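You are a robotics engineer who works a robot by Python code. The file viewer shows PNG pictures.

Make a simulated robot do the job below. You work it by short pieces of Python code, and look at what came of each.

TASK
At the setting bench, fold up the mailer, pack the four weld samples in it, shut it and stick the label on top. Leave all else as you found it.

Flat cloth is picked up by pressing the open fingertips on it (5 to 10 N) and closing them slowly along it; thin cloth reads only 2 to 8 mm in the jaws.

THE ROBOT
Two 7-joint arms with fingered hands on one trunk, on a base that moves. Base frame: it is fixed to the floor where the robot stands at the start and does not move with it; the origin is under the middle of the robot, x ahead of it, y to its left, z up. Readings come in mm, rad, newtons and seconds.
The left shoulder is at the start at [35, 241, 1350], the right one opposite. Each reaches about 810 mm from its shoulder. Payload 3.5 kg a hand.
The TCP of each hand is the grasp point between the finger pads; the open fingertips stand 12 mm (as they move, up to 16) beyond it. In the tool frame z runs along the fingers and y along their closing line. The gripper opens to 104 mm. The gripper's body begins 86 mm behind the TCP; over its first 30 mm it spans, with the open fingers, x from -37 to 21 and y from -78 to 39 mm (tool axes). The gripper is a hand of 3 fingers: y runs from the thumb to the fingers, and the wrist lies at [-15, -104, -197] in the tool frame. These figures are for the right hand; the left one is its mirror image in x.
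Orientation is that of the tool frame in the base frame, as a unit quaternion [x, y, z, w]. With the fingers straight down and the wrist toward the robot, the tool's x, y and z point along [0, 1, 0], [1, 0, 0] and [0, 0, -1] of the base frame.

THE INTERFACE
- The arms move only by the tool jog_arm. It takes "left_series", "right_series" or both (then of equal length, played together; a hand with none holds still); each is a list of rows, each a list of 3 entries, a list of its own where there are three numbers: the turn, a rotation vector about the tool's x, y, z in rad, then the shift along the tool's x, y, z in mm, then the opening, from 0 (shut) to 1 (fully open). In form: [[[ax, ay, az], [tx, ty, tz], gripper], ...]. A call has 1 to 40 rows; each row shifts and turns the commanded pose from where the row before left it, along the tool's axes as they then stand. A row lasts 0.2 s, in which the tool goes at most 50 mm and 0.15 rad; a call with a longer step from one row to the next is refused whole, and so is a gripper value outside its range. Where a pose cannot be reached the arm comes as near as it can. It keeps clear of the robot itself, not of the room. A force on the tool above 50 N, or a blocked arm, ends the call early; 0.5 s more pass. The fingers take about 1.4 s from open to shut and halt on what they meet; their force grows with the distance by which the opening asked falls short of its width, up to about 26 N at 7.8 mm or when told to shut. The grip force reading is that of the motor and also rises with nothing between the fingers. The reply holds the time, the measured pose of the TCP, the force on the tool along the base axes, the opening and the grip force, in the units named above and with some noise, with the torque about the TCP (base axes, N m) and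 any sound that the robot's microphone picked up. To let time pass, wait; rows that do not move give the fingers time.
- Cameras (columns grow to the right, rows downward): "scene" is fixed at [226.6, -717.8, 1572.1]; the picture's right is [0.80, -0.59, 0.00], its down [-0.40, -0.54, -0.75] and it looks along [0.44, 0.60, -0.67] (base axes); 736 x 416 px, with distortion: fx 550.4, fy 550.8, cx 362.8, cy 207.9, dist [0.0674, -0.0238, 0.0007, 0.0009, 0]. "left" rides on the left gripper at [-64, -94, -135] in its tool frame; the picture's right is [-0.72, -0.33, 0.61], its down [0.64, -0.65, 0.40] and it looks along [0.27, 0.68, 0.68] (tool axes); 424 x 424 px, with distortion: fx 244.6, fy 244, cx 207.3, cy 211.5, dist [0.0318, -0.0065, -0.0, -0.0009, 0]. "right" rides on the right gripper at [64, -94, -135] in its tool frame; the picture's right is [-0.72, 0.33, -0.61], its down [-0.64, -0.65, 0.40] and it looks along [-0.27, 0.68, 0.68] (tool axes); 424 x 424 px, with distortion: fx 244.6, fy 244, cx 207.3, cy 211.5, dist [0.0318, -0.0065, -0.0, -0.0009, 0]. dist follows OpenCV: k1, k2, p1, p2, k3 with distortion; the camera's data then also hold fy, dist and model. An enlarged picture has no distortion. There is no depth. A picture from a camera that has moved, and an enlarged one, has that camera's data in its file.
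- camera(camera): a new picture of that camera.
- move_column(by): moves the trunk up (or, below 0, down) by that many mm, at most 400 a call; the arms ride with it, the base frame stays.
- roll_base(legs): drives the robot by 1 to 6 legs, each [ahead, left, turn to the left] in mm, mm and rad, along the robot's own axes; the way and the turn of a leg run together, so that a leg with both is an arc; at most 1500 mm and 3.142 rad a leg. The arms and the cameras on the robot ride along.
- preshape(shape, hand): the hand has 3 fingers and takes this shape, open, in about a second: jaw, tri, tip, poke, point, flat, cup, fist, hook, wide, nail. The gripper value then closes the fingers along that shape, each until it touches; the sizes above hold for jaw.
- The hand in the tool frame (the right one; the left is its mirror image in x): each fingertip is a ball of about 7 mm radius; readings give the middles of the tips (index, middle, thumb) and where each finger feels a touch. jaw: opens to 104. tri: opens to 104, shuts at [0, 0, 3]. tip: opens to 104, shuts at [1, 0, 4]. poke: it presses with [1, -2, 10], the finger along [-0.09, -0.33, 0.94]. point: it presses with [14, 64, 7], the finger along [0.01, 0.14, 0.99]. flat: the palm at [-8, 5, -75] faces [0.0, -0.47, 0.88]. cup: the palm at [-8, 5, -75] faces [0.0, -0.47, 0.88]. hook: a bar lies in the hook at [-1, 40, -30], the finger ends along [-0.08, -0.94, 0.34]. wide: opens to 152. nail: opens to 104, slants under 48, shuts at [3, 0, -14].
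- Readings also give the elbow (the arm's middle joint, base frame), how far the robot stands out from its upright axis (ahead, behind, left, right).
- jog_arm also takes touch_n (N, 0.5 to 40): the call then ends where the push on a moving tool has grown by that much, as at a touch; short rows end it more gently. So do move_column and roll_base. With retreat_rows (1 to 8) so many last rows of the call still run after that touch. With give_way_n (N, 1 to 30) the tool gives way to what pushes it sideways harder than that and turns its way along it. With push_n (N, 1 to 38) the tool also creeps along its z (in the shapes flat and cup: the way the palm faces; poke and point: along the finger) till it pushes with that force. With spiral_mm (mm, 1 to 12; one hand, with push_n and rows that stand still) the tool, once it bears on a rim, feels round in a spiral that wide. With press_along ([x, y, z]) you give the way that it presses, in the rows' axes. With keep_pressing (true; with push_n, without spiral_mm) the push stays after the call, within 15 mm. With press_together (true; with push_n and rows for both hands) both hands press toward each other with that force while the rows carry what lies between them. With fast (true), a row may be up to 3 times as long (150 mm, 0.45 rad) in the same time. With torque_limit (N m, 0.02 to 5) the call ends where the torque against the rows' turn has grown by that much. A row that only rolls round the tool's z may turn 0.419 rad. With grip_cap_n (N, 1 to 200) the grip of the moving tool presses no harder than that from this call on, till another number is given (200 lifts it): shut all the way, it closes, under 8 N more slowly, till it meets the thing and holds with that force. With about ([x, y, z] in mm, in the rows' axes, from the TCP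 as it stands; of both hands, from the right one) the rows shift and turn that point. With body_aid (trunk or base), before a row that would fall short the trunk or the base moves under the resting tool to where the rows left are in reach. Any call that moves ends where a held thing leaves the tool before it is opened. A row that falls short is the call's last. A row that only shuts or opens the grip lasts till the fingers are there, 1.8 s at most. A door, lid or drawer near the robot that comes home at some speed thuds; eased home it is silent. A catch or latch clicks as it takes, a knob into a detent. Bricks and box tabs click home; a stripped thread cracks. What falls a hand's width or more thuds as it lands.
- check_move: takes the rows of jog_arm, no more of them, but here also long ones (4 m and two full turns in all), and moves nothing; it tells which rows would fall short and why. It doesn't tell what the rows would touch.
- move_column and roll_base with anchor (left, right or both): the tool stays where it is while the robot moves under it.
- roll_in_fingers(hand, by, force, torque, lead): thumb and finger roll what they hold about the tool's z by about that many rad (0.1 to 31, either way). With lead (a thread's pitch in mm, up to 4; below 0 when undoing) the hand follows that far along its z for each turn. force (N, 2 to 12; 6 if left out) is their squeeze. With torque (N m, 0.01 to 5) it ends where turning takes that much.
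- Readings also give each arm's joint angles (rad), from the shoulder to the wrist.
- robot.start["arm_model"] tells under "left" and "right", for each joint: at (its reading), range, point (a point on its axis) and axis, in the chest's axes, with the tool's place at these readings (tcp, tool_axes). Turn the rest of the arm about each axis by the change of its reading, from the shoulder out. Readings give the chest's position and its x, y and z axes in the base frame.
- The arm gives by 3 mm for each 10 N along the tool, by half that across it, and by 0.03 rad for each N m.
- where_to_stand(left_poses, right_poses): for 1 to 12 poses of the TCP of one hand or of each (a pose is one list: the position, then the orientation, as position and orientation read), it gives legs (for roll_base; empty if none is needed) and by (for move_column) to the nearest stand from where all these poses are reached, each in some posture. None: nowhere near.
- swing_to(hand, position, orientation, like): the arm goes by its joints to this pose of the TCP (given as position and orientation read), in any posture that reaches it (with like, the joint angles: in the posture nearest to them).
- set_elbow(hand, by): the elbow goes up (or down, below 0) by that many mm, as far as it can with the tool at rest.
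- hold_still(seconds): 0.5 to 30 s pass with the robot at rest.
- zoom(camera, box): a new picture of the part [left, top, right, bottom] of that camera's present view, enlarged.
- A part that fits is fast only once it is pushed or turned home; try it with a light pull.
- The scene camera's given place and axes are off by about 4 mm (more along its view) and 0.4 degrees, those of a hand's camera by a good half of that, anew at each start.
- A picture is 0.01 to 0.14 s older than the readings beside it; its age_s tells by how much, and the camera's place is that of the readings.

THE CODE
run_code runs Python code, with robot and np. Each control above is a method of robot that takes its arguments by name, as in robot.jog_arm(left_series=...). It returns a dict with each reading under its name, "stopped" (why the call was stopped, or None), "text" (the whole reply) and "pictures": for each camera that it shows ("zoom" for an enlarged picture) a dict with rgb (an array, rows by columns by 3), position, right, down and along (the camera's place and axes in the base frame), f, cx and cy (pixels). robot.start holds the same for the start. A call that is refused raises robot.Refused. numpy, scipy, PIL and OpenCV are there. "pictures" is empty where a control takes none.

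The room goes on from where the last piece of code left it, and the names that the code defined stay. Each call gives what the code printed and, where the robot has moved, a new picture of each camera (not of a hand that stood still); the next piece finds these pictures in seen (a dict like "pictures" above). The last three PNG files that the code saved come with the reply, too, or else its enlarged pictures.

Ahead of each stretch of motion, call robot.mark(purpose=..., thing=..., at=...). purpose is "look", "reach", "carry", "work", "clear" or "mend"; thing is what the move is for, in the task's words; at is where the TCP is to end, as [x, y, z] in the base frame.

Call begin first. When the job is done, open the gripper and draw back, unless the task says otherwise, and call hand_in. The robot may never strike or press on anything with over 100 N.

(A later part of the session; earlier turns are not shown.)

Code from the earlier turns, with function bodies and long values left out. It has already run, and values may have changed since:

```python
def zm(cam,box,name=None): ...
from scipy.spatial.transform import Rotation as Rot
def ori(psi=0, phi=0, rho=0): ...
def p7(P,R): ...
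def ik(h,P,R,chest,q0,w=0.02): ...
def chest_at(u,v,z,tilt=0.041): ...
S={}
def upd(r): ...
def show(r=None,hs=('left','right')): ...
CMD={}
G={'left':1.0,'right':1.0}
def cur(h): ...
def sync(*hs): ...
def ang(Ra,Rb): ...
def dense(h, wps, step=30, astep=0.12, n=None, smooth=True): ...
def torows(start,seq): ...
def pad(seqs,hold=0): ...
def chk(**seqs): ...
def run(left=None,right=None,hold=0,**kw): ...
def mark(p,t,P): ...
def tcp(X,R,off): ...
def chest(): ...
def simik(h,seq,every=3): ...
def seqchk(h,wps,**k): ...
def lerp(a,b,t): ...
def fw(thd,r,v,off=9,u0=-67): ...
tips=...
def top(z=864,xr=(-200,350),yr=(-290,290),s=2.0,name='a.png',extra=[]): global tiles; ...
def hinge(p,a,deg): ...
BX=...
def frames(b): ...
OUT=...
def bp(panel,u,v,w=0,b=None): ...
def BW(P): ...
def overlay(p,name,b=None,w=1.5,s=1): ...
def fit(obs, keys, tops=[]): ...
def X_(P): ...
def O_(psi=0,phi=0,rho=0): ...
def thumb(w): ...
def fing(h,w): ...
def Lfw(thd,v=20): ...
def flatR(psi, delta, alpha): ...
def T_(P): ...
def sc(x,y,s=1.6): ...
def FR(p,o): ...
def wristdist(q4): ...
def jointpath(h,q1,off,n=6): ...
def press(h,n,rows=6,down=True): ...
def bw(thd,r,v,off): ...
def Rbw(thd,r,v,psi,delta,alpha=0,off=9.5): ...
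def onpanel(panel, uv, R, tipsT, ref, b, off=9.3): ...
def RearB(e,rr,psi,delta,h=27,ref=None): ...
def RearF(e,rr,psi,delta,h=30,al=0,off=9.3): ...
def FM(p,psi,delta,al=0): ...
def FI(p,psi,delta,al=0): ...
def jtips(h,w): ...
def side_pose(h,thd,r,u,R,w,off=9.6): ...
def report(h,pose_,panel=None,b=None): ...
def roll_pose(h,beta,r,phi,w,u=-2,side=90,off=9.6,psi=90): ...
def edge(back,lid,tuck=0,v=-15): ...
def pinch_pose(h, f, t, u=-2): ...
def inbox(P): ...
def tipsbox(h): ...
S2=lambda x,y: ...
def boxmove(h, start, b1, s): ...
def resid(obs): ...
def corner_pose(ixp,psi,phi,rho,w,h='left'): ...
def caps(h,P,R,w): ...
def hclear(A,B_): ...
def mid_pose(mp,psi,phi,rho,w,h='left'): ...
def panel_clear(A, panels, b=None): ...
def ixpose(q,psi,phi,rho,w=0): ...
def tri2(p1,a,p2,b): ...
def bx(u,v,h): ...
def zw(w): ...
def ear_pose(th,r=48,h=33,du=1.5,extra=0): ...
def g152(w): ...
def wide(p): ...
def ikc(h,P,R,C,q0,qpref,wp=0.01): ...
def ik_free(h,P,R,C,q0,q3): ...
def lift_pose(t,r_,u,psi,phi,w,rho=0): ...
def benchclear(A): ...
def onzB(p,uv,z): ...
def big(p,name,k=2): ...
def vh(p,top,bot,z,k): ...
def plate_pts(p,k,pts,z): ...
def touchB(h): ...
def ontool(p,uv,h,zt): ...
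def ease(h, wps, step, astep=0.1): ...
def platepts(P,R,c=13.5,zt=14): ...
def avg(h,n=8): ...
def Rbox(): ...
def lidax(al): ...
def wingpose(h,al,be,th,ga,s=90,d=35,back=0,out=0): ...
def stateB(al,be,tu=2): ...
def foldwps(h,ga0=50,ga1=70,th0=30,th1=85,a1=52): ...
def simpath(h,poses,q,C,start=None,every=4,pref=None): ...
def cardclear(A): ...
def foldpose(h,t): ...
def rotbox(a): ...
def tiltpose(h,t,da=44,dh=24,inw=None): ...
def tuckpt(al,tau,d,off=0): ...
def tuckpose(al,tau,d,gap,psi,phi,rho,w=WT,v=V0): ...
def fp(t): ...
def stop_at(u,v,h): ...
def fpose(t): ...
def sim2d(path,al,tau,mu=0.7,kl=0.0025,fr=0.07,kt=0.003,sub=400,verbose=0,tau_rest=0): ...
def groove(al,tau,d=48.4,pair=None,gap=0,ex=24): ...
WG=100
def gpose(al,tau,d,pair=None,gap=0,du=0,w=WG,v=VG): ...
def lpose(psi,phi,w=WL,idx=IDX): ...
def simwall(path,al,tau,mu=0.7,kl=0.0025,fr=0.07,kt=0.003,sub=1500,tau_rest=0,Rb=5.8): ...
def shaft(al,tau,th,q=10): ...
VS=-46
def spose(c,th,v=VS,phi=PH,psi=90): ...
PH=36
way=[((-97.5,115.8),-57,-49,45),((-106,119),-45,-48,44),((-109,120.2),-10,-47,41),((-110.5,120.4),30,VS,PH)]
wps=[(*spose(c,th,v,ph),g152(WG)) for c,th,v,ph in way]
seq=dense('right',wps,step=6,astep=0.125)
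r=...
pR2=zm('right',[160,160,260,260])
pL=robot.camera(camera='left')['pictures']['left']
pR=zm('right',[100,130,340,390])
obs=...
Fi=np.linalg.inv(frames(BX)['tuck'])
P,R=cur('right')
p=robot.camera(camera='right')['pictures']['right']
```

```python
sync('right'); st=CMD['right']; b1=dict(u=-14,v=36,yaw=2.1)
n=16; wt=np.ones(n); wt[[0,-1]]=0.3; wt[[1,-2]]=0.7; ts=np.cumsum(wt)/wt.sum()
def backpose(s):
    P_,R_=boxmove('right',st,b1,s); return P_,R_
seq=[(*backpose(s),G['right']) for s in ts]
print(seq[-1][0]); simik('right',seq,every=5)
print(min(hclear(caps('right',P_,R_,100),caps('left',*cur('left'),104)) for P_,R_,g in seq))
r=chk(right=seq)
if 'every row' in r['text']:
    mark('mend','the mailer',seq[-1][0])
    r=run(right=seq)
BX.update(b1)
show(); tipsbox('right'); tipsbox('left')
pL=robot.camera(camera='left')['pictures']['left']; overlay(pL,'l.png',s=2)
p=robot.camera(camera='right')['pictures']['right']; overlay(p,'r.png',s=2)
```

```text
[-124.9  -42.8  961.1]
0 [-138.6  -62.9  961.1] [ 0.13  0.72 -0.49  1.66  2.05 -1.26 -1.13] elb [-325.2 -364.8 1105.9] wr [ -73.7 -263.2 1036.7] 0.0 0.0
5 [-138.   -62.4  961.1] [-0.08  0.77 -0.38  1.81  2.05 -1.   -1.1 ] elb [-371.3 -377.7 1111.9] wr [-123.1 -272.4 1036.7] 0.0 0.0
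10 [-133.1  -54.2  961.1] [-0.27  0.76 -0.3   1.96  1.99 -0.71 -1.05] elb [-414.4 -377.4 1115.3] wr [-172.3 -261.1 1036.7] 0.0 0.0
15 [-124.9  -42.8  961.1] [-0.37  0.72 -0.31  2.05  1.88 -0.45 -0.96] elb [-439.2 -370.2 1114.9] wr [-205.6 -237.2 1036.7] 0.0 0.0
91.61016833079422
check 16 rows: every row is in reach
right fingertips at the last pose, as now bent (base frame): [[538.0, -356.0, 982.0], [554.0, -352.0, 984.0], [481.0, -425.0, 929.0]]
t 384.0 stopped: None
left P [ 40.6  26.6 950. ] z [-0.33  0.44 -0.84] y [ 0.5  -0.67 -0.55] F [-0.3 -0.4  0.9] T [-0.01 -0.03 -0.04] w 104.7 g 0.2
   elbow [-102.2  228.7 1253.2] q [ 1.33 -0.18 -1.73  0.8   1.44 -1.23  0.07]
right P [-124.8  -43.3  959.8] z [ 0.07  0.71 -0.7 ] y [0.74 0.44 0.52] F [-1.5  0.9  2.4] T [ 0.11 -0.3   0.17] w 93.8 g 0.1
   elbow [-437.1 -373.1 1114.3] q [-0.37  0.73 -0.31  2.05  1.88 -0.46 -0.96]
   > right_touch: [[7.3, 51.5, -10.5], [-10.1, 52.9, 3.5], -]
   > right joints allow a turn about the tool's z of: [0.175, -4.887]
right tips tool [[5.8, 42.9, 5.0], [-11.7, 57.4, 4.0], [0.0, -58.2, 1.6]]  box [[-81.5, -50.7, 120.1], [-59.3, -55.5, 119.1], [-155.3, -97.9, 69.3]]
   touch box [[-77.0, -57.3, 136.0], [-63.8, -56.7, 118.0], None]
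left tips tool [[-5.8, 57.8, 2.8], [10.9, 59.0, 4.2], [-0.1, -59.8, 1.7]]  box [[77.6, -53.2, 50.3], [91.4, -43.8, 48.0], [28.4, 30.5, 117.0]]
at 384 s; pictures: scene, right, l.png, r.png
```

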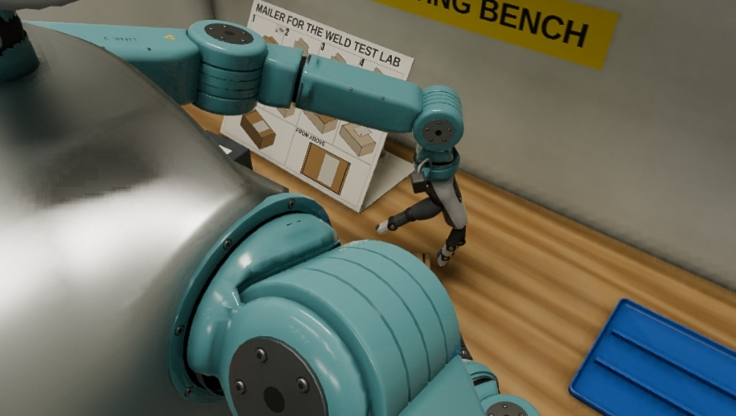

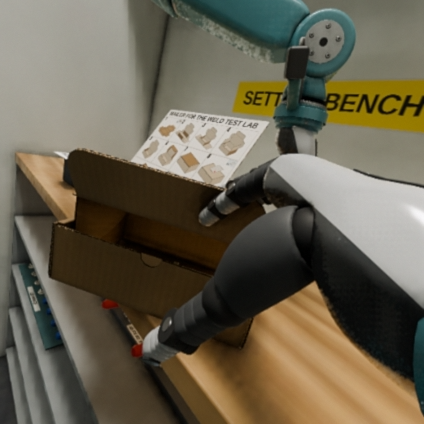

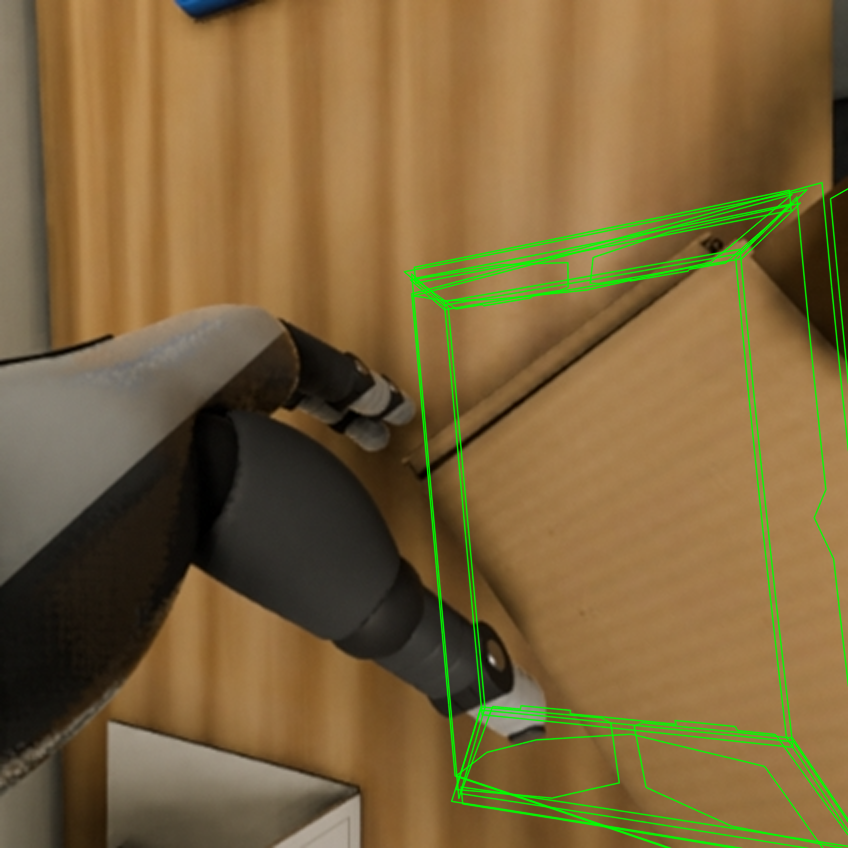

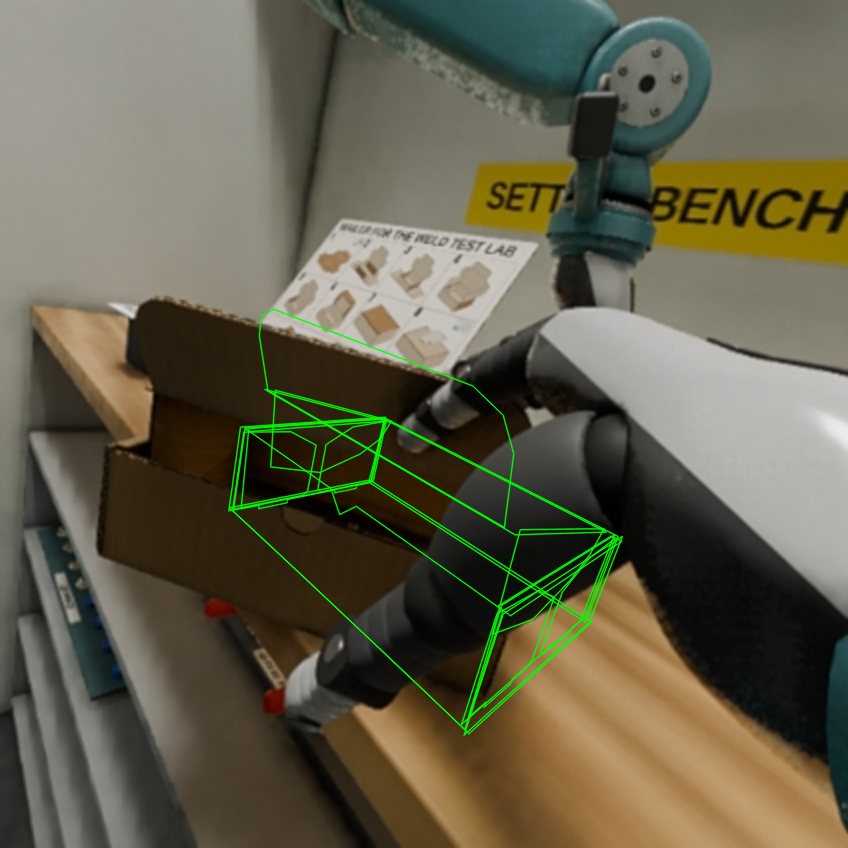

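```python
pR=zm('right',[30,130,290,390]); big(pR,'r.png',2); big(pL,'l.png',2.5)
```

```text
at 384 s; pictures: r.png, l.png
```

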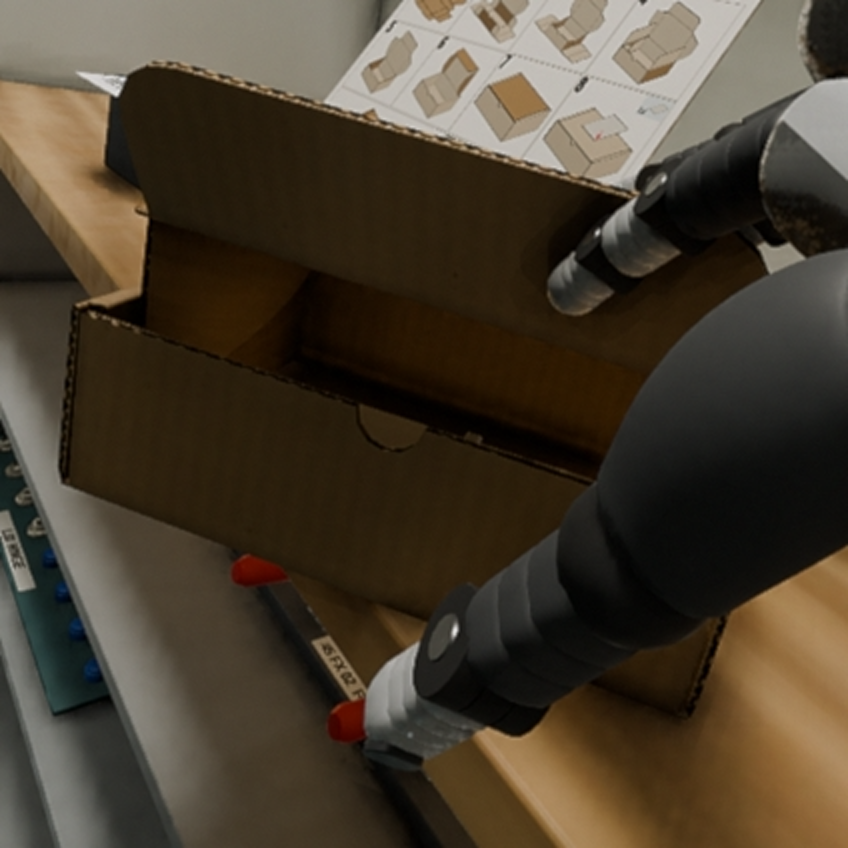

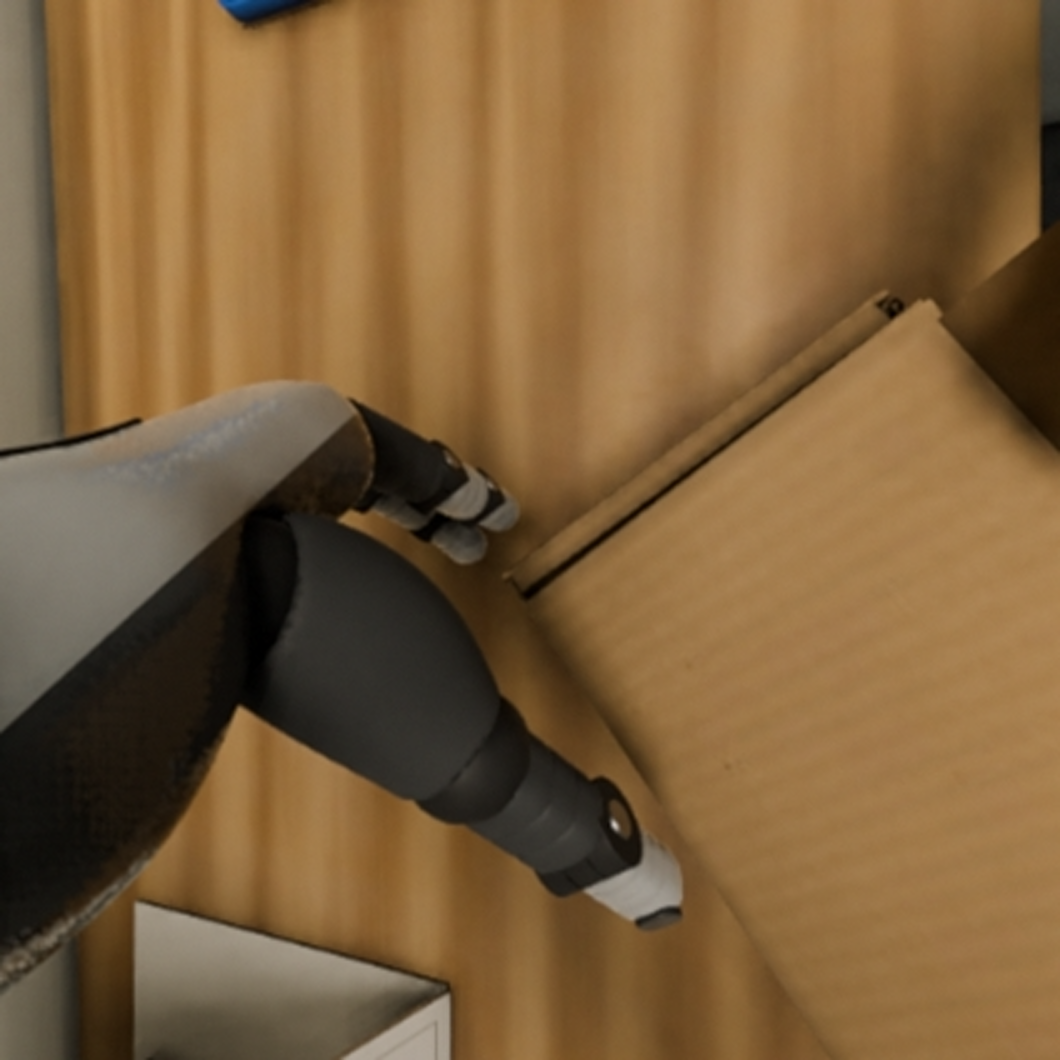

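```python
BX.update(u=-60,v=70,yaw=33,lid=75,tuck=-55)
obs=[(pL,sc(503,574,2.5),'floor',(68,-109.5,63.5)),(pL,sc(887,289,2.5),'floor',(-68,-109.5,63.5)),(pL,sc(931,299,2.5),'lid',(259.5,-97.5,-1.5)),
(pR,sc(74,304,2),'floor',(-68.5,109,63)),(pR,sc(61,483,2),'floor',(-68.5,109,-1.4)),(pR,sc(688,718,2),'floor',(-68.5,-108,-1.4)),(pR,sc(136,210,2),'lid',(259.5,97.5,0)),(pR,sc(160,64,2),'tuck',(317,74,0)),(pR,sc(393,448,2),'front',(-119,0,0))]
fit(obs,['u','v','z','yaw','pitch','roll','lid','tuck']); resid(obs)
for c in ((-68,-109,-1.4),(-68,109,-1.4),(68,109,-1.4),(68,-109,-1.4),(0,0,0)): print(c,bp('floor',*c))
def intuck():
    Fi=np.linalg.inv(frames(BX)['tuck']); P,R=cur('right')
    for nm,pts in (('tips',S['r']['right_fingertips']),('touch',[t for t in S['r'].get('right_touch',[]) if t is not None and not isinstance(t,str)])):
        print(nm,[np.round((Fi@np.r_[P+R@np.array(t),1])[:3]-[259.5,0,0],1).tolist() for t in pts])
    print('tuck axes in tool',np.array2string((R.T@frames(BX)['tuck'][:3,:3]).T,precision=2))
intuck(); tipsbox('left'); print(tips('left'))
```

```text
{'u': -52.4, 'v': 63.7, 'z': 862.8, 'yaw': 32.5, 'pitch': 1.4, 'roll': -0.3, 'lid': 74.5, 'tuck': -48.8} rms 0.83 max 2.24
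floor (68, -109.5, 63.5) [-1.3 -1.8]
floor (-68, -109.5, 63.5) [-0.7 -1.2]
lid (259.5, -97.5, -1.5) [-4.4 -0. ]
floor (-68.5, 109, 63) [-1.   1.7]
floor (-68.5, 109, -1.4) [-0.3  0.1]
floor (-68.5, -108, -1.4) [-1.6 -1.2]
lid (259.5, 97.5, 0) [-0.3  0.4]
tuck (317, 74, 0) [-0.7 -0.8]
front (-119, 0, 0) [-4.  -2.2]
(-68, -109, -1.4) [-51.2 -64.8 860.3]
(-68, 109, -1.4) [-168.2  119.2  859.2]
(68, 109, -1.4) [-53.5 192.2 862.4]
(68, -109, -1.4) [ 63.5   8.2 863.6]
(0, 0, 0) [-52.4  63.7 862.8]
tips [[30.0, -45.5, 7.2], [21.8, -60.8, -7.4], [23.2, -49.4, 108.2]]
touch [[44.1, -53.3, -0.3], [22.8, -59.7, -2.9]]
tuck axes in tool [[ 0.57  0.06 -0.82]
 [ 0.82 -0.03  0.57]
 [ 0.01 -1.   -0.07]]
left tips tool [[-5.8, 57.8, 2.8], [10.9, 59.0, 4.2], [-0.1, -59.8, 1.7]]  box [[57.6, -128.6, 51.1], [74.2, -127.6, 48.9], [57.5, -31.0, 117.0]]
[[ 64.1 -14.4 916. ]
 [ 77.5  -4.5 914.1]
 [ 10.   67.3 981.3]]
at 384 s; pictures: none, as the robot has not moved
```

```python
BX.update(z=861.4,pitch=0,roll=0,lid=74)
sync('left'); RL2=ori(-53,-20,0); th_=jtips('left',104)[2]
Pp=bx(55.5,-50,74)-RL2@th_
sL=ease('left',[(Pp+[0,0,22],ori(-53,-23,0),None),(Pp+[0,0,8],RL2,None)],step=16)
print([panel_clear(caps('left',P_,R_,104),['lid','back','sideR','topR','tuck'])[0] for P_,R_,g in sL],panel_clear(caps('left',Pp,RL2,104)[:20],['lid','back','sideR','topR']),benchclear(caps('left',Pp,RL2,104)))
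simik('left',sL,every=3)
r=chk(left=sL+[(Pp+[0,0,-8],RL2,G['left'])])
if 'every row' in r['text']:
    mark('mend','the mailer',Pp)
    r=run(left=sL)
    r=run(left=dense('left',[(Pp+[0,0,-12],RL2,None)],step=2.5),touch_n=6)
show(); tipsbox('left'); tipsbox('right')
pL=robot.camera(camera='left')['pictures']['left']; overlay(pL,'l.png',s=2)
```

```text
[17.7, 33.3, 23.8, 11.4, 6.2] (43.4, 'sideR') 26.5
0 [ 43.9  22.1 949.7] [ 1.33 -0.18 -1.73  0.8   1.43 -1.21  0.08] elb [-102.4  229.  1250.4] wr [  65.7   19.2 1172.3] 0.0 0.0
3 [ 55.5   5.9 930.1] [ 1.29 -0.09 -1.73  0.95  1.33 -1.    0.17] elb [-100.7  255.7 1237.6] wr [  51.1   36.9 1151.6] 0.0 0.0
4 [ 55.5   5.9 925.5] [ 1.28 -0.08 -1.74  0.96  1.32 -0.98  0.17] elb [-101.3  258.3 1234.8] wr [  49.2   39.4 1146.5] 0.0 0.0
check 6 rows: every row is in reach
left fingertips at the last pose, as now bent (base frame): [[716.0, -327.0, 888.0], [726.0, -314.0, 887.0], [631.0, -256.0, 929.0]]
STOPPED stopped in row 8 (left hand): the force on the tool changed by as much as was asked; the commanded pose now lies on the row's line, as far along as the tool got
t 388.1 stopped: stopped in row 8 (left hand): the force on the tool changed by as much as was asked; the commanded pose now lies on the row's line, as far along as the tool got
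left P [ 56.9   7.1 914.1] z [-0.21  0.28 -0.94] y [ 0.56 -0.75 -0.35] F [1.  0.7 3.8] T [ 0.18  0.13 -0.07] w 102.1 g 0.0
   elbow [-110.6  250.3 1217.9] q [ 1.2  -0.1  -1.63  0.88  1.22 -1.02  0.11]
right P [-124.5  -43.   960. ] z [ 0.07  0.71 -0.7 ] y [0.73 0.44 0.52] F [-0.6  1.6  0.8] T [ 0.01 -0.22  0.15] w 94.6 g 0.1
   elbow [-437.6 -367.9 1113.2] q [-0.37  0.72 -0.31  2.05  1.89 -0.47 -0.98]
   > left_touch: [-, -, [-1.6, -58.9, 7.3]]
   > right_touch: [[2.3, 49.9, 3.5], [-11.1, 52.6, 3.9], -]
   > left joints allow a turn about the tool's z of: [0.349, -1.047]
   > stopped in row 8 (left hand): the force on the tool changed by as much as was asked; the commanded pose now lies on the row's line, as far along as the tool got
left tips tool [[-5.8, 57.8, 2.8], [10.9, 59.0, 4.2], [-0.8, -59.9, 1.5]]  box [[60.2, -159.9, 29.8], [76.9, -159.2, 28.1], [56.6, -50.1, 72.3]]
   touch box [None, None, [55.8, -49.0, 66.5]]
right tips tool [[5.0, 42.9, 6.3], [-11.7, 57.4, 4.0], [0.0, -58.2, 1.6]]  box [[-80.2, -44.4, 119.1], [-64.2, -59.8, 120.2], [-167.0, -49.2, 67.0]]
   touch box [[-74.7, -48.4, 123.4], [-68.5, -59.3, 118.0], None]
at 388 s; pictures: scene, left, l.png
```

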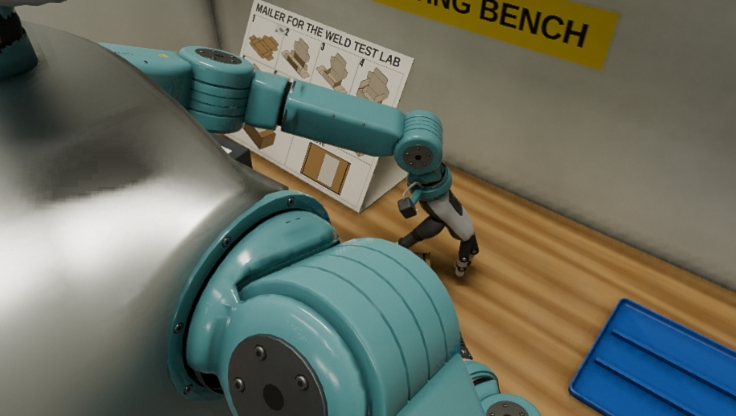

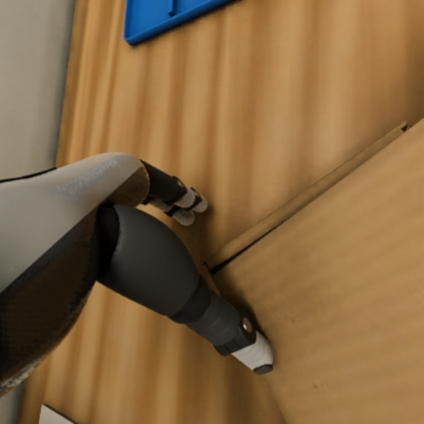

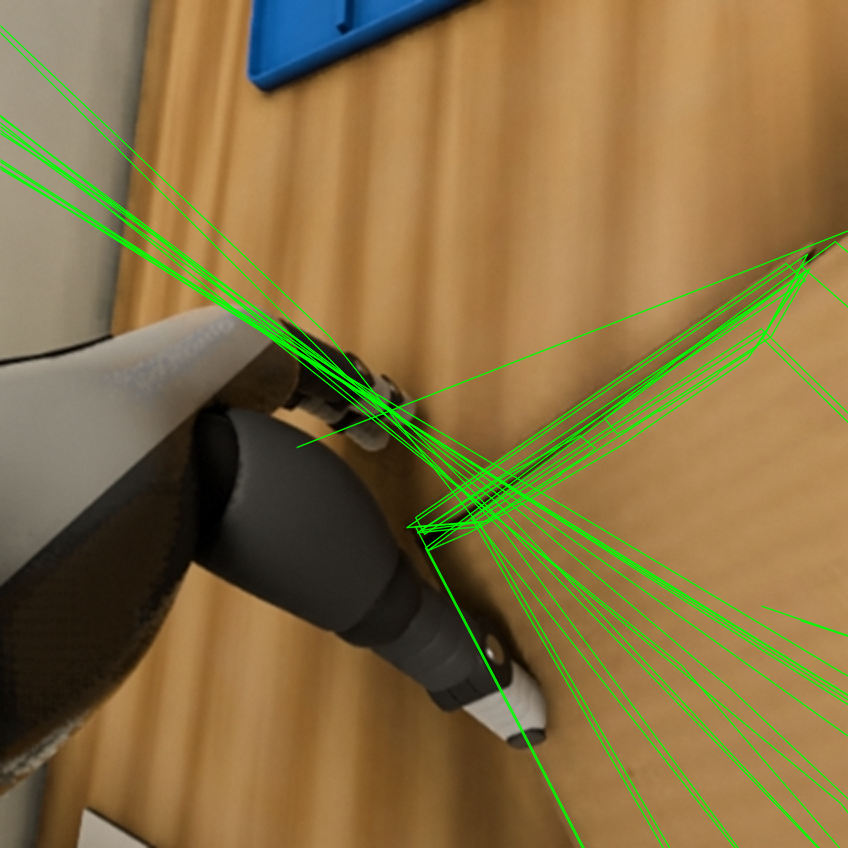

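```python
PLp,RLp=CMD['left']
r=run(left=[(PLp+[0,0,-2.5],RLp,G['left']),(PLp+[0,0,-5],RLp,G['left'])],hold=1)
show(hs=('left',))
BX.update(lid=74,tuck=-44)
sync('right'); P,R=CMD['right']
def Ft(tau,al=74.5):
    F=frames(stateB(al,90,tau))['tuck']; return F
F0=Ft(-44); Rrel0=F0[:3,:3].T@R; piv0=np.array([-3,50.5,3.]); X0=(np.linalg.inv(F0)@np.r_[P+R@piv0,1])[:3]; print(X0-[259.5,0,0],np.round(Rrel0,2))
# neutral: tool x along the flap's inner normal
ax=np.cross(Rrel0[:,0],[0,0,1]); an=np.arccos(Rrel0[2,0]); print(np.degrees(an),Rrel0.T@ax/np.linalg.norm(ax))
def untw(t,out=0):
    F=Ft(-44+47*t); Rr=Rot.from_rotvec(ax/np.linalg.norm(ax)*an*t).as_matrix()@Rrel0; Rn=F[:3,:3]@Rr
    X=X0*[1,1,1-t]+[out,0,0]; return (F@np.r_[X,1])[:3]-Rn@(piv0+[0.7*t,6.5*t,0]),Rn
n=16; wt=np.ones(n); wt[[0,-1]]=0.5; ts=np.cumsum(wt)/wt.sum()
seq=[(*untw(t),G['right']) for t in ts]
print(np.degrees(ang(R,seq[-1][1])),[ (panel_clear(caps('right',P_,R_,100),['lid','wingR','front','sideR','topR'],stateB(74.5,90,0))[0],benchclear(caps('right',P_,R_,100)),round(hclear(caps('right',P_,R_,100),caps('left',*cur('left'),104)))) for P_,R_,g in seq[::3]])
simik('right',seq,every=4); r=chk(right=seq)
```

```text
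t 389.2 stopped: None
left P [ 57.    6.8 912.5] z [-0.21  0.29 -0.93] y [ 0.56 -0.75 -0.36] F [ 1.9  0.8 10. ] T [ 0.48  0.4  -0.11] w 104.5 g 0.0
   elbow [-111.4  248.  1216. ] q [ 1.2  -0.11 -1.62  0.86  1.22 -1.02  0.09]
   > left_touch: [-, -, [0.0, -60.0, 5.7]]
   > right_touch: [[4.0, 51.4, 3.6], [-10.9, 53.8, 3.6], -]
   > left joints allow a turn about the tool's z of: [0.349, -1.047]
[ 28.1 -53.3   1.3] [[ 0.6  0.  -0.8]
 [ 0.8 -0.   0.6]
 [-0.  -1.  -0. ]]
90.39251694628798 [-0.  0. -1.]
121.69713351588027 [(15.3, 71.6, 66), (16.7, 29.6, 74), (18.0, 15.7, 81), (11.2, -0.1, 88), (20.3, 2.2, 83), (20.9, 23.6, 61)]
0 [-123.4  -45.3  956.7] [-0.37  0.66 -0.27  1.99  1.95 -0.56 -1.13] elb [-443.  -358.  1105.3] wr [-200.  -243.6 1026.1] 0.0 0.0
4 [-103.   -53.6  937.1] [-0.17  0.46 -0.18  1.58  2.17 -1.15 -1.86] elb [-402.8 -308.  1066.8] wr [-145.3 -271.7  963.1] 0.0 0.0
8 [-76.2 -55.5 931.7] [ 0.09  0.4  -0.22  1.24  2.14 -1.54 -2.4 ] elb [-332.2 -288.4 1060.1] wr [ -78.3 -278.9  942.4] 0.0 0.0
12 [-53.3 -53.6 942.8] [ 0.25  0.39 -0.26  1.14  2.02 -1.71 -2.88] elb [-288.6 -283.3 1068.2] wr [ -28.8 -274.9  964.5] 0.0 0.0
15 [-45.4 -52.1 956.2] [ 0.22  0.15  0.14  1.33  1.57 -1.97 -2.97] elb [-294.8 -223.7 1050.2] wr [ -21.8 -268.7 1007.7] 8.5 3.5
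check 16 rows: right hand would fall short: row 16 (row 16: joint 6, 7 at its end (1 is at the shoulder); short by 3.0 mm and 0.07 rad; another posture of the arm reaches the last pose; with body_aid the robot looks for a place from which the rows are in reach)
right fingertips at the last pose, as now bent (base frame): [[551.0, -365.0, 956.0], [540.0, -363.0, 974.0], [652.0, -380.0, 949.0]]
at 389 s; pictures: scene
```

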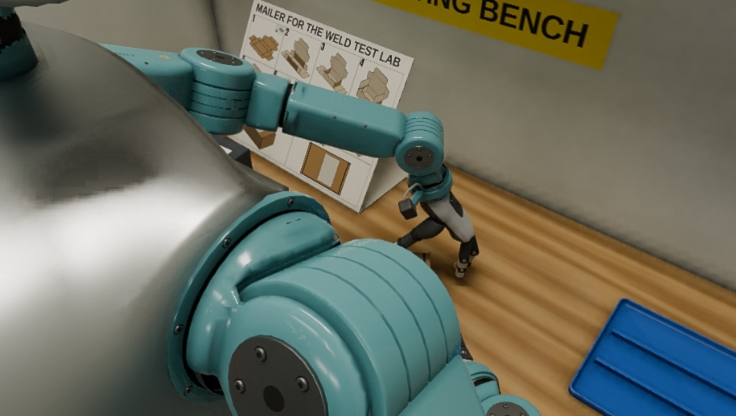

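```python
def untw(t,out=0,tw=72,yw=18,tauE=1):
    tb=t**1.6; F=Ft(-44+(44+tauE)*tb); Rr=Rot.from_rotvec([0,0,np.radians(yw)*t]).as_matrix()@Rot.from_rotvec(ax/np.linalg.norm(ax)*np.radians(tw)*t).as_matrix()@Rrel0; Rn=F[:3,:3]@Rr
    X=X0*[1,1,1-t]+[out,0,0]; return (F@np.r_[X,1])[:3]-Rn@(piv0+[0.7*t,6.5*t,0]),Rn
for yw in (18,-18):
    seq=[(*untw(t,yw=yw),G['right']) for t in ts]
    print(yw,np.degrees(ang(R,seq[-1][1])),[ (panel_clear(caps('right',P_,R_,100),['lid','wingR','front','sideR','topR'],stateB(74.5,90,0))[0],benchclear(caps('right',P_,R_,100)),round(hclear(caps('right',P_,R_,100),caps('left',*cur('left'),104)))) for P_,R_,g in seq[::3]])
    simik('right',seq,every=5)
```

```text
18 100.06069091520493 [(15.3, 74.9, 64), (16.6, 47.2, 68), (17.7, 27.8, 75), (18.6, 25.2, 83), (19.5, 16.4, 91), (20.2, -0.4, 96)]
0 [-123.8  -45.   958.4] [-0.36  0.7  -0.3   2.02  1.9  -0.51 -1.04] elb [-439.1 -366.7 1111.2] wr [-201.4 -240.9 1033.5] 0.0 0.0
5 [-105.7  -56.2  942.9] [-0.26  0.53 -0.18  1.77  2.07 -0.94 -1.73] elb [-424.4 -327.3 1080.2] wr [-164.8 -265.4  995.8] 0.0 0.0
10 [-80.5 -62.9 936. ] [-0.11  0.45 -0.14  1.54  2.1  -1.26 -2.37] elb [-388.  -303.9 1063.8] wr [-125.5 -279.4  969.7] 0.0 0.0
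15 [-61.5 -66.7 943.2] [-0.05  0.39 -0.1   1.45  2.05 -1.42 -2.94] elb [-372.  -290.6 1057.7] wr [-108.7 -284.4  962.9] 0.0 0.0
-18 108.50832233559962 [(15.2, 75.0, 64), (15.9, 44.9, 68), (16.6, 19.1, 75), (9.3, 5.7, 82), (-2.5, -22.0, 90), (0.4, -22.0, 70)]
0 [-123.8  -45.1  958.4] [-0.35  0.69 -0.29  2.01  1.92 -0.53 -1.06] elb [-438.  -365.  1109.4] wr [-198.5 -242.9 1031.2] 0.0 0.0
5 [-104.7  -52.8  939.6] [-0.1   0.49 -0.23  1.53  2.19 -1.19 -1.73] elb [-384.7 -314.9 1069. ] wr [-128.4 -273.9  964.1] 0.0 0.0
10 [-75.  -48.3 927.5] [ 0.31  0.34 -0.32  0.89  2.16 -1.78 -2.41] elb [-272.7 -266.2 1067.6] wr [ -37.6 -268.5  915.6] 0.0 0.0
15 [-48.2 -37.3 936.2] [ 0.49  0.28 -0.36  0.77  1.97 -1.98 -2.97] elb [-223.  -246.9 1085.9] wr [  21.3 -244.5  949.1] 13.4 5.1
at 389 s; pictures: none, as the robot has not moved
```

```python
def untw(t,out=0,tw=76,yw=20,tauE=-2,alE=66):
    tb=t**1.5; F=Ft(-44+(44+tauE)*tb,74.5+(alE-74.5)*t); Rr=Rot.from_rotvec([0,0,np.radians(yw)*t]).as_matrix()@Rot.from_rotvec(ax/np.linalg.norm(ax)*np.radians(tw)*t).as_matrix()@Rrel0; Rn=F[:3,:3]@Rr
    X=X0*[1,1,1-t]+[out,0,0]; return (F@np.r_[X,1])[:3]-Rn@(piv0+[0.7*t,6.5*t,0]),Rn
n=14; wt=np.ones(n); wt[[0,-1]]=0.6; ts=np.cumsum(wt)/wt.sum()
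seq=[(*untw(t),G['right']) for t in ts]
print(np.degrees(ang(R,seq[-1][1])),[ (panel_clear(caps('right',P_,R_,100),['lid','wingR','front','sideR','topR'],stateB(70,90,0))[0],benchclear(caps('right',P_,R_,100)),round(hclear(caps('right',P_,R_,100),caps('left',*cur('left'),104)))) for P_,R_,g in seq[1::3]])
simik('right',seq,every=5)
r=chk(right=seq+[(*untw(1,out=40),G['right'])])
if 'every row' in r['text']:
    mark('mend',"the mailer's tuck flap",seq[-1][0])
    r=run(right=seq)
show(); tipsbox('right'); tipsbox('left')
p=robot.camera(camera='right')['pictures']['right']; overlay(p,'r.png',b=stateB(66,90,-2),s=2)
pR2=zm('right',[160,160,260,260]); big(pR2,'r2.png',2)
pL=robot.camera(camera='left')['pictures']['left']; big(pL,'l.png',1.5)
```

```text
95.81675385493851 [(10.5, 65.4, 63), (15.0, 43.1, 63), (19.1, 42.3, 67), (22.4, 57.0, 71), (21.1, 58.0, 73)]
0 [-123.   -45.4  958.9] [-0.35  0.7  -0.3   2.02  1.9  -0.51 -1.06] elb [-437.7 -367.  1111.1] wr [-199.5 -241.6 1034.3] 0.0 0.0
5 [-99.  -57.7 951.7] [-0.22  0.57 -0.2   1.8   2.04 -0.94 -1.74] elb [-412.7 -337.1 1084.1] wr [-151.5 -266.5 1012.3] 0.0 0.0
10 [-69.2 -64.3 958.4] [-0.08  0.53 -0.18  1.68  2.01 -1.2  -2.33] elb [-378.1 -325.4 1074.4] wr [-108.7 -276.8 1016. ] 0.0 0.0
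13 [-57.2 -65.9 969.5] [-0.07  0.52 -0.15  1.71  1.95 -1.24 -2.62] elb [-374.2 -324.  1073.6] wr [-101.9 -276.8 1029.2] 0.0 0.0
check 15 rows: every row is in reach
right fingertips at the last pose, as now bent (base frame): [[529.0, -392.0, 996.0], [526.0, -383.0, 1015.0], [610.0, -448.0, 967.0]]
t 392.6 stopped: None
left P [ 56.9   7.1 913.7] z [-0.22  0.29 -0.93] y [ 0.56 -0.75 -0.36] F [ 0.6  3.3 13.9] T [ 0.61  0.55 -0.17] w 104.6 g 0.1
   elbow [-110.3  246.9 1218.4] q [ 1.2  -0.11 -1.62  0.86  1.23 -1.03  0.09]
right P [-58.4 -65.  967.9] z [ 0.58  0.69 -0.43] y [-0.61  0.72  0.33] F [ 0.4 -0.  -2.3] T [-0.33 -0.06  0.12] w 93.2 g 0.0
   elbow [-372.9 -320.3 1073.3] q [-0.07  0.52 -0.14  1.72  1.93 -1.25 -2.6 ]
   > left_touch: [-, -, [-2.5, -59.6, 6.3]]
   > right_touch: [[3.8, 72.0, 2.3], [-4.0, 56.1, -25.1], -]
   > right joints allow a turn about the tool's z of: [3.316, -3.84]
right tips tool [[8.0, 65.2, -0.4], [-9.9, 46.3, 5.4], [0.0, -58.2, 1.6]]  box [[-86.7, -42.5, 121.4], [-70.5, -62.8, 127.8], [-65.4, -159.3, 86.6]]
   touch box [[-83.2, -36.4, 126.0], [-101.0, -60.4, 139.1], None]
left tips tool [[-5.8, 57.8, 2.8], [10.9, 59.0, 4.2], [0.8, -60.2, 0.6]]  box [[59.9, -159.7, 28.9], [76.6, -159.0, 27.1], [58.5, -50.1, 73.4]]
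   touch box [None, None, [55.1, -48.9, 67.9]]
at 394 s; pictures: scene, right, r.png, r2.png, l.png
```

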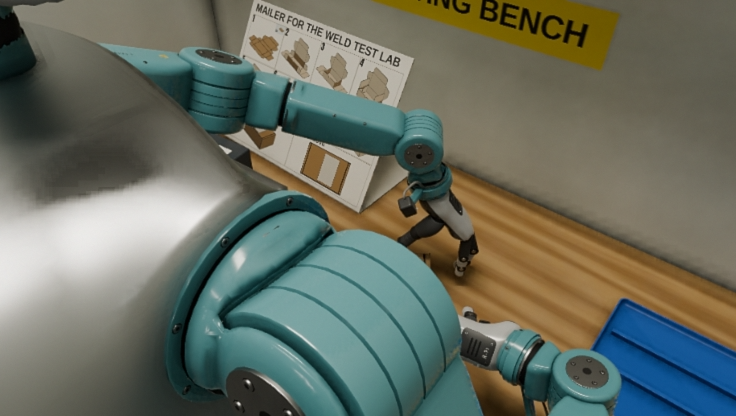

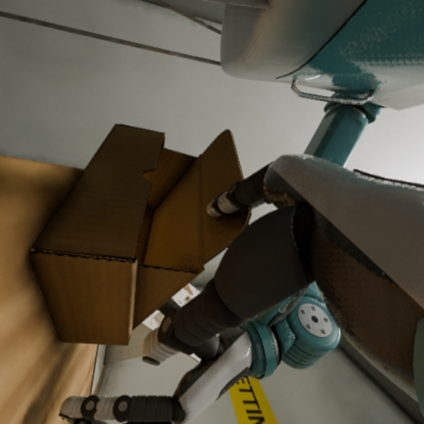

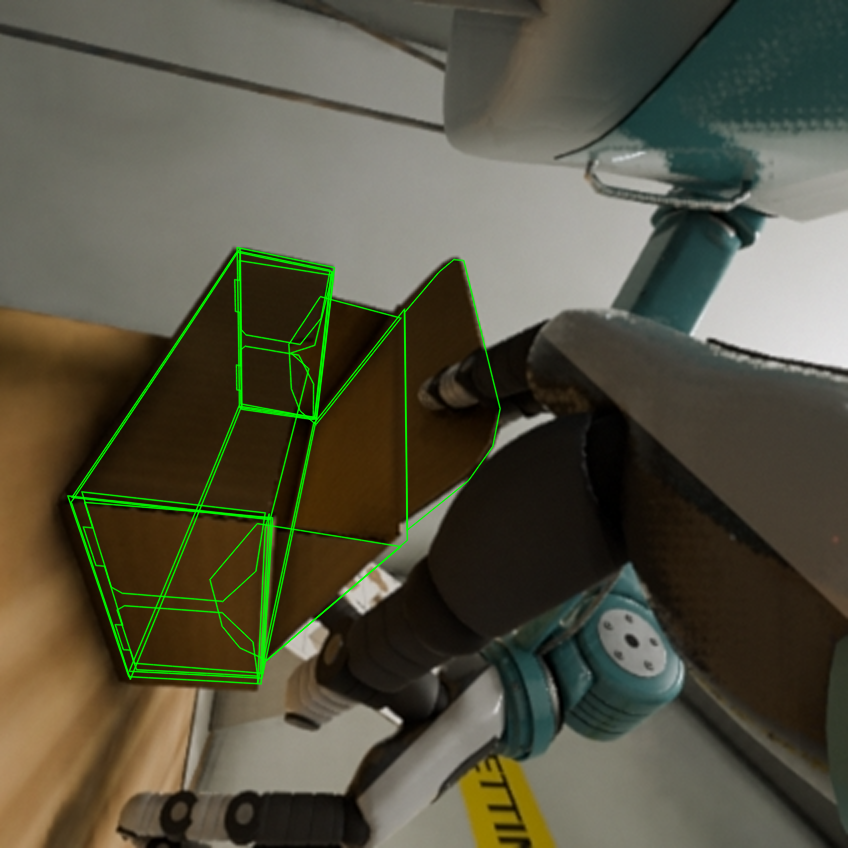

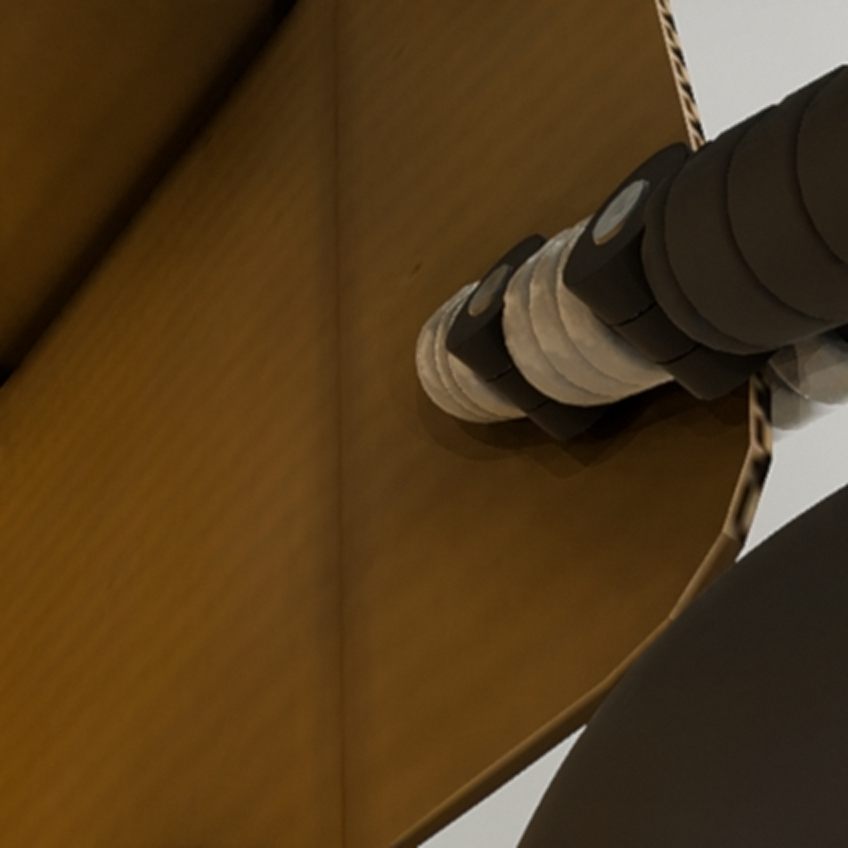

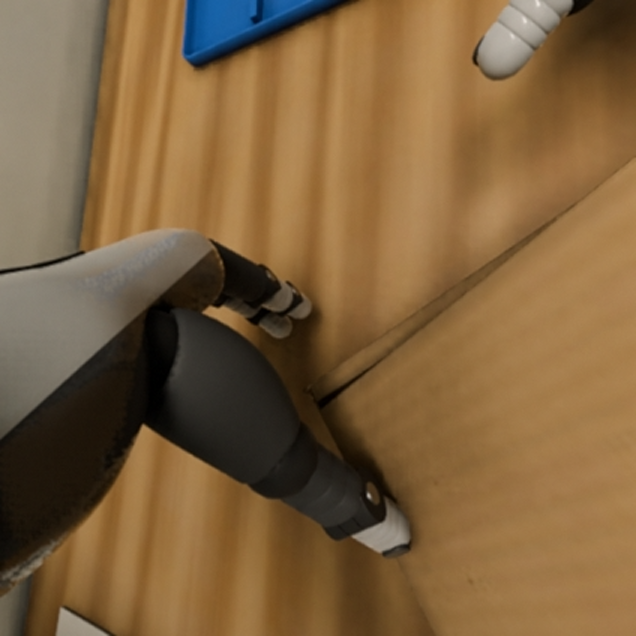

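```python
show()
tipsbox('left'); tipsbox('right')
print(CMD, G)
for c in ('scene','left','right'):
    p=robot.camera(camera=c)['pictures'][c]; S['p'+c]=p
    big(p,c+'_now.png',2)
```

```text
t 392.6 stopped: None
left P [ 56.9   7.1 913.7] z [-0.22  0.29 -0.93] y [ 0.56 -0.75 -0.36] F [ 0.6  3.3 13.9] T [ 0.61  0.55 -0.17] w 104.6 g 0.1
   elbow [-110.3  246.9 1218.4] q [ 1.2  -0.11 -1.62  0.86  1.23 -1.03  0.09]
right P [-58.4 -65.  967.9] z [ 0.58  0.69 -0.43] y [-0.61  0.72  0.33] F [ 0.4 -0.  -2.3] T [-0.33 -0.06  0.12] w 93.2 g 0.0
   elbow [-372.9 -320.3 1073.3] q [-0.07  0.52 -0.14  1.72  1.93 -1.25 -2.6 ]
   > left_touch: [-, -, [-2.5, -59.6, 6.3]]
   > right_touch: [[3.8, 72.0, 2.3], [-4.0, 56.1, -25.1], -]
   > right joints allow a turn about the tool's z of: [3.316, -3.84]
left tips tool [[-5.8, 57.8, 2.8], [10.9, 59.0, 4.2], [0.8, -60.2, 0.6]]  box [[59.9, -159.7, 28.9], [76.6, -159.0, 27.1], [58.5, -50.1, 73.4]]
   touch box [None, None, [55.1, -48.9, 67.9]]
right tips tool [[8.0, 65.2, -0.4], [-9.9, 46.3, 5.4], [0.0, -58.2, 1.6]]  box [[-86.7, -42.5, 121.4], [-70.5, -62.8, 127.8], [-65.4, -159.3, 86.6]]
   touch box [[-83.2, -36.4, 126.0], [-101.0, -60.4, 139.1], None]
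{'left': (array([ 56.9,   7.1, 909.1]), array([[ 0.8,  0.6, -0.2],
       [ 0.6, -0.7,  0.3],
       [ 0. , -0.4, -0.9]])), 'right': (array([-57.2, -65.9, 969.5]), array([[-0.5, -0.6,  0.6],
       [-0.1,  0.7,  0.7],
       [-0.8,  0.3, -0.4]]))} {'left': 0.6842105263157895, 'right': 0.6578947368421054}
at 394 s; pictures: scene_now.png, left_now.png, right_now.png
```

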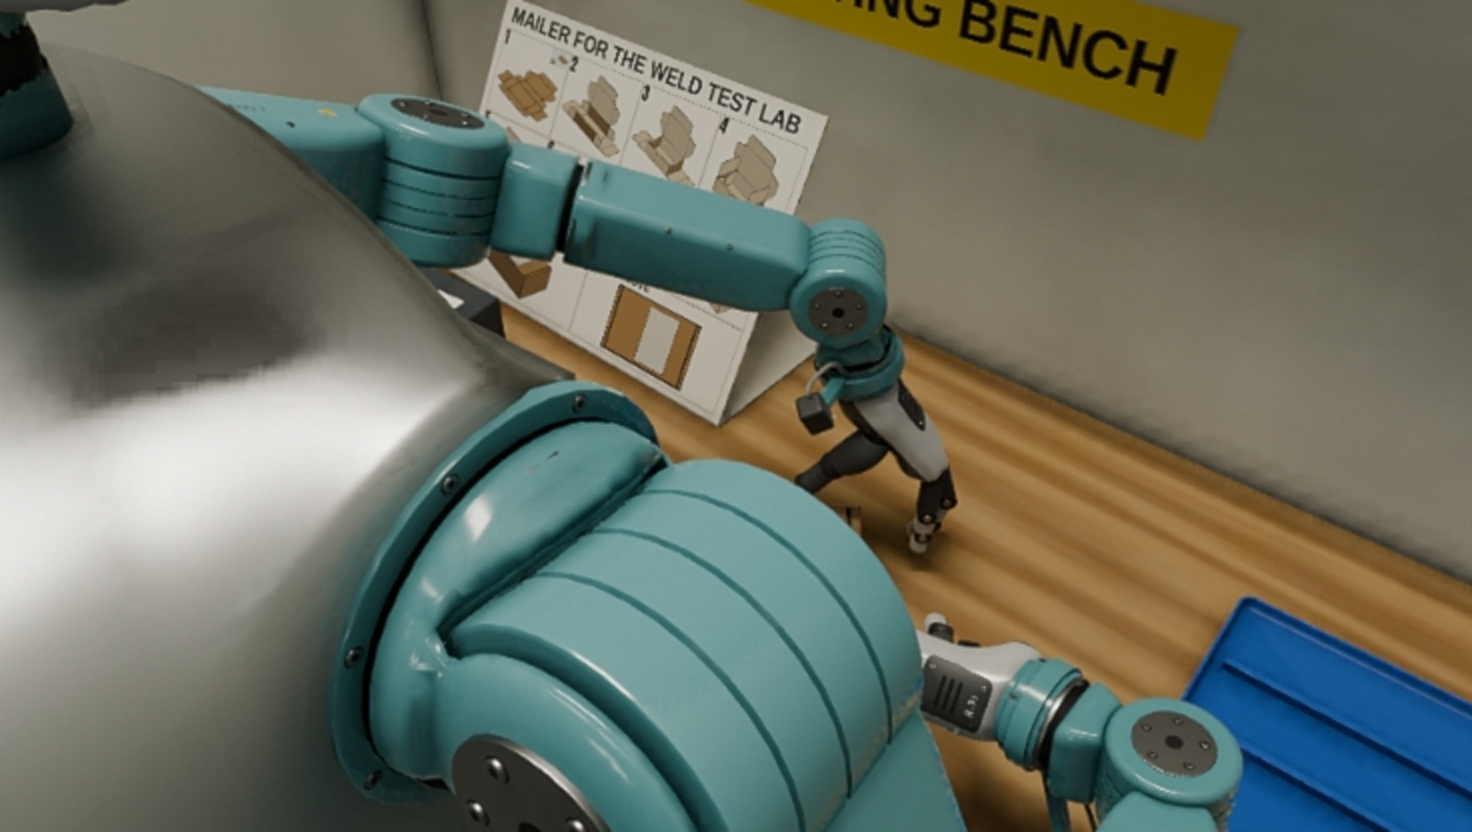

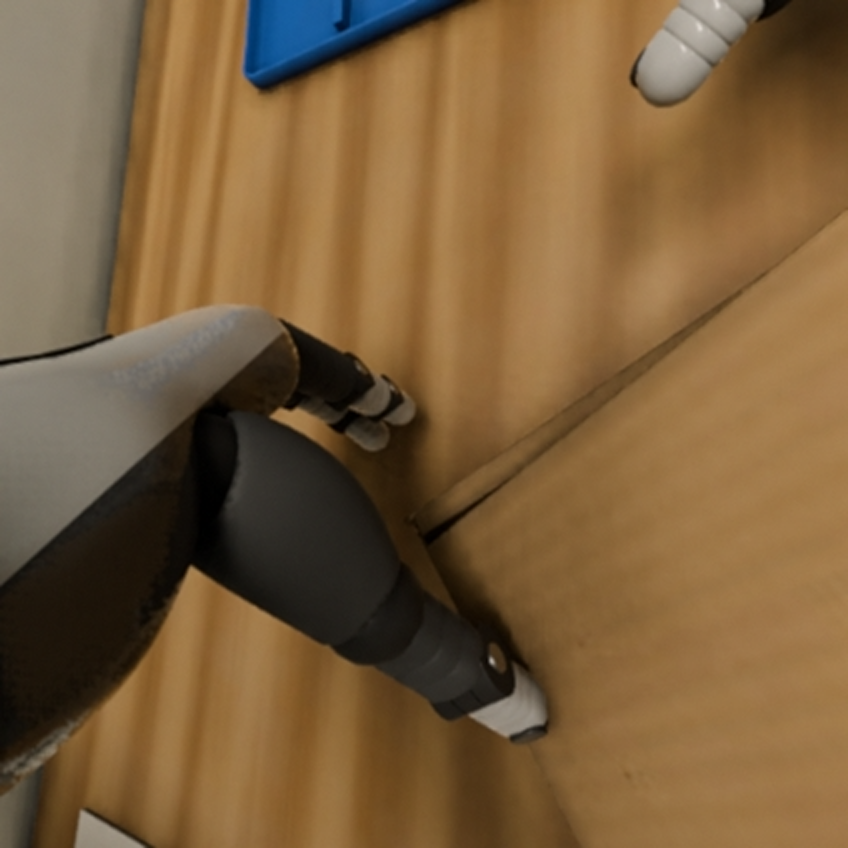

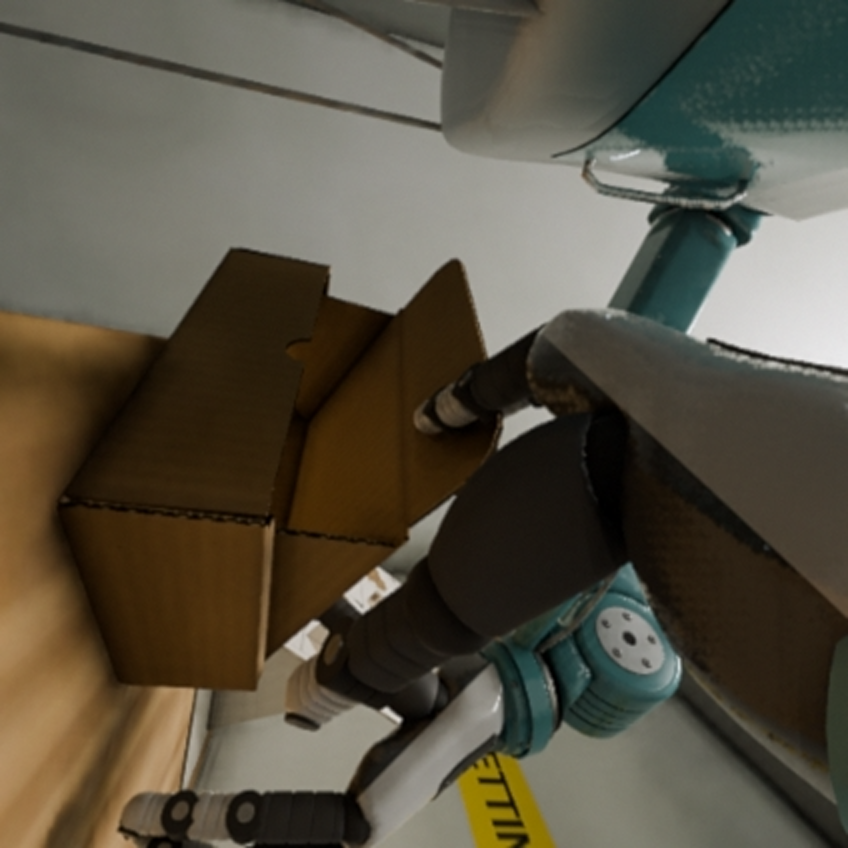

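```python
BX['lid']=65.5; BX['tuck']=-2
overlay(S['pright'],'ov_r.png',s=2)
p=zm('right',[130,100,300,270],'z_r.png')
overlay(p,'ov_z.png',s=2)
intuck()
P0,R0_=CMD['right']; P1,R1=untw(1,out=0); P2,R2=untw(1,out=40)
print(P0,P1,P2, ang(R0_,R1))
print(inbox(P0),inbox(P2))
print(OUT['tuck'])
```

```text
tips [[33.8, -42.5, 10.1], [22.1, -62.8, -2.7], [-0.5, -159.3, 32.0]]
touch [[32.7, -36.4, 4.4], [54.4, -60.4, 0.5]]
tuck axes in tool [[ 0.07  0.26 -0.96]
 [ 0.23  0.94  0.27]
 [ 0.97 -0.24  0.01]]
[-57.2 -65.9 969.5] [-57.2 -65.9 969.5] [-87.5 -85.3 987. ] 0.0
[ -73.7 -106.8  108.1] [-109.6 -106.8  125.6]
[(259.5, -92.5), (259.5, 92.5), (296, 92.5), (310, 86), (317, 71), (317, -71), (310, -86), (296, -92.5)]
at 394 s; pictures: ov_r.png, z_r.png, ov_z.png
```

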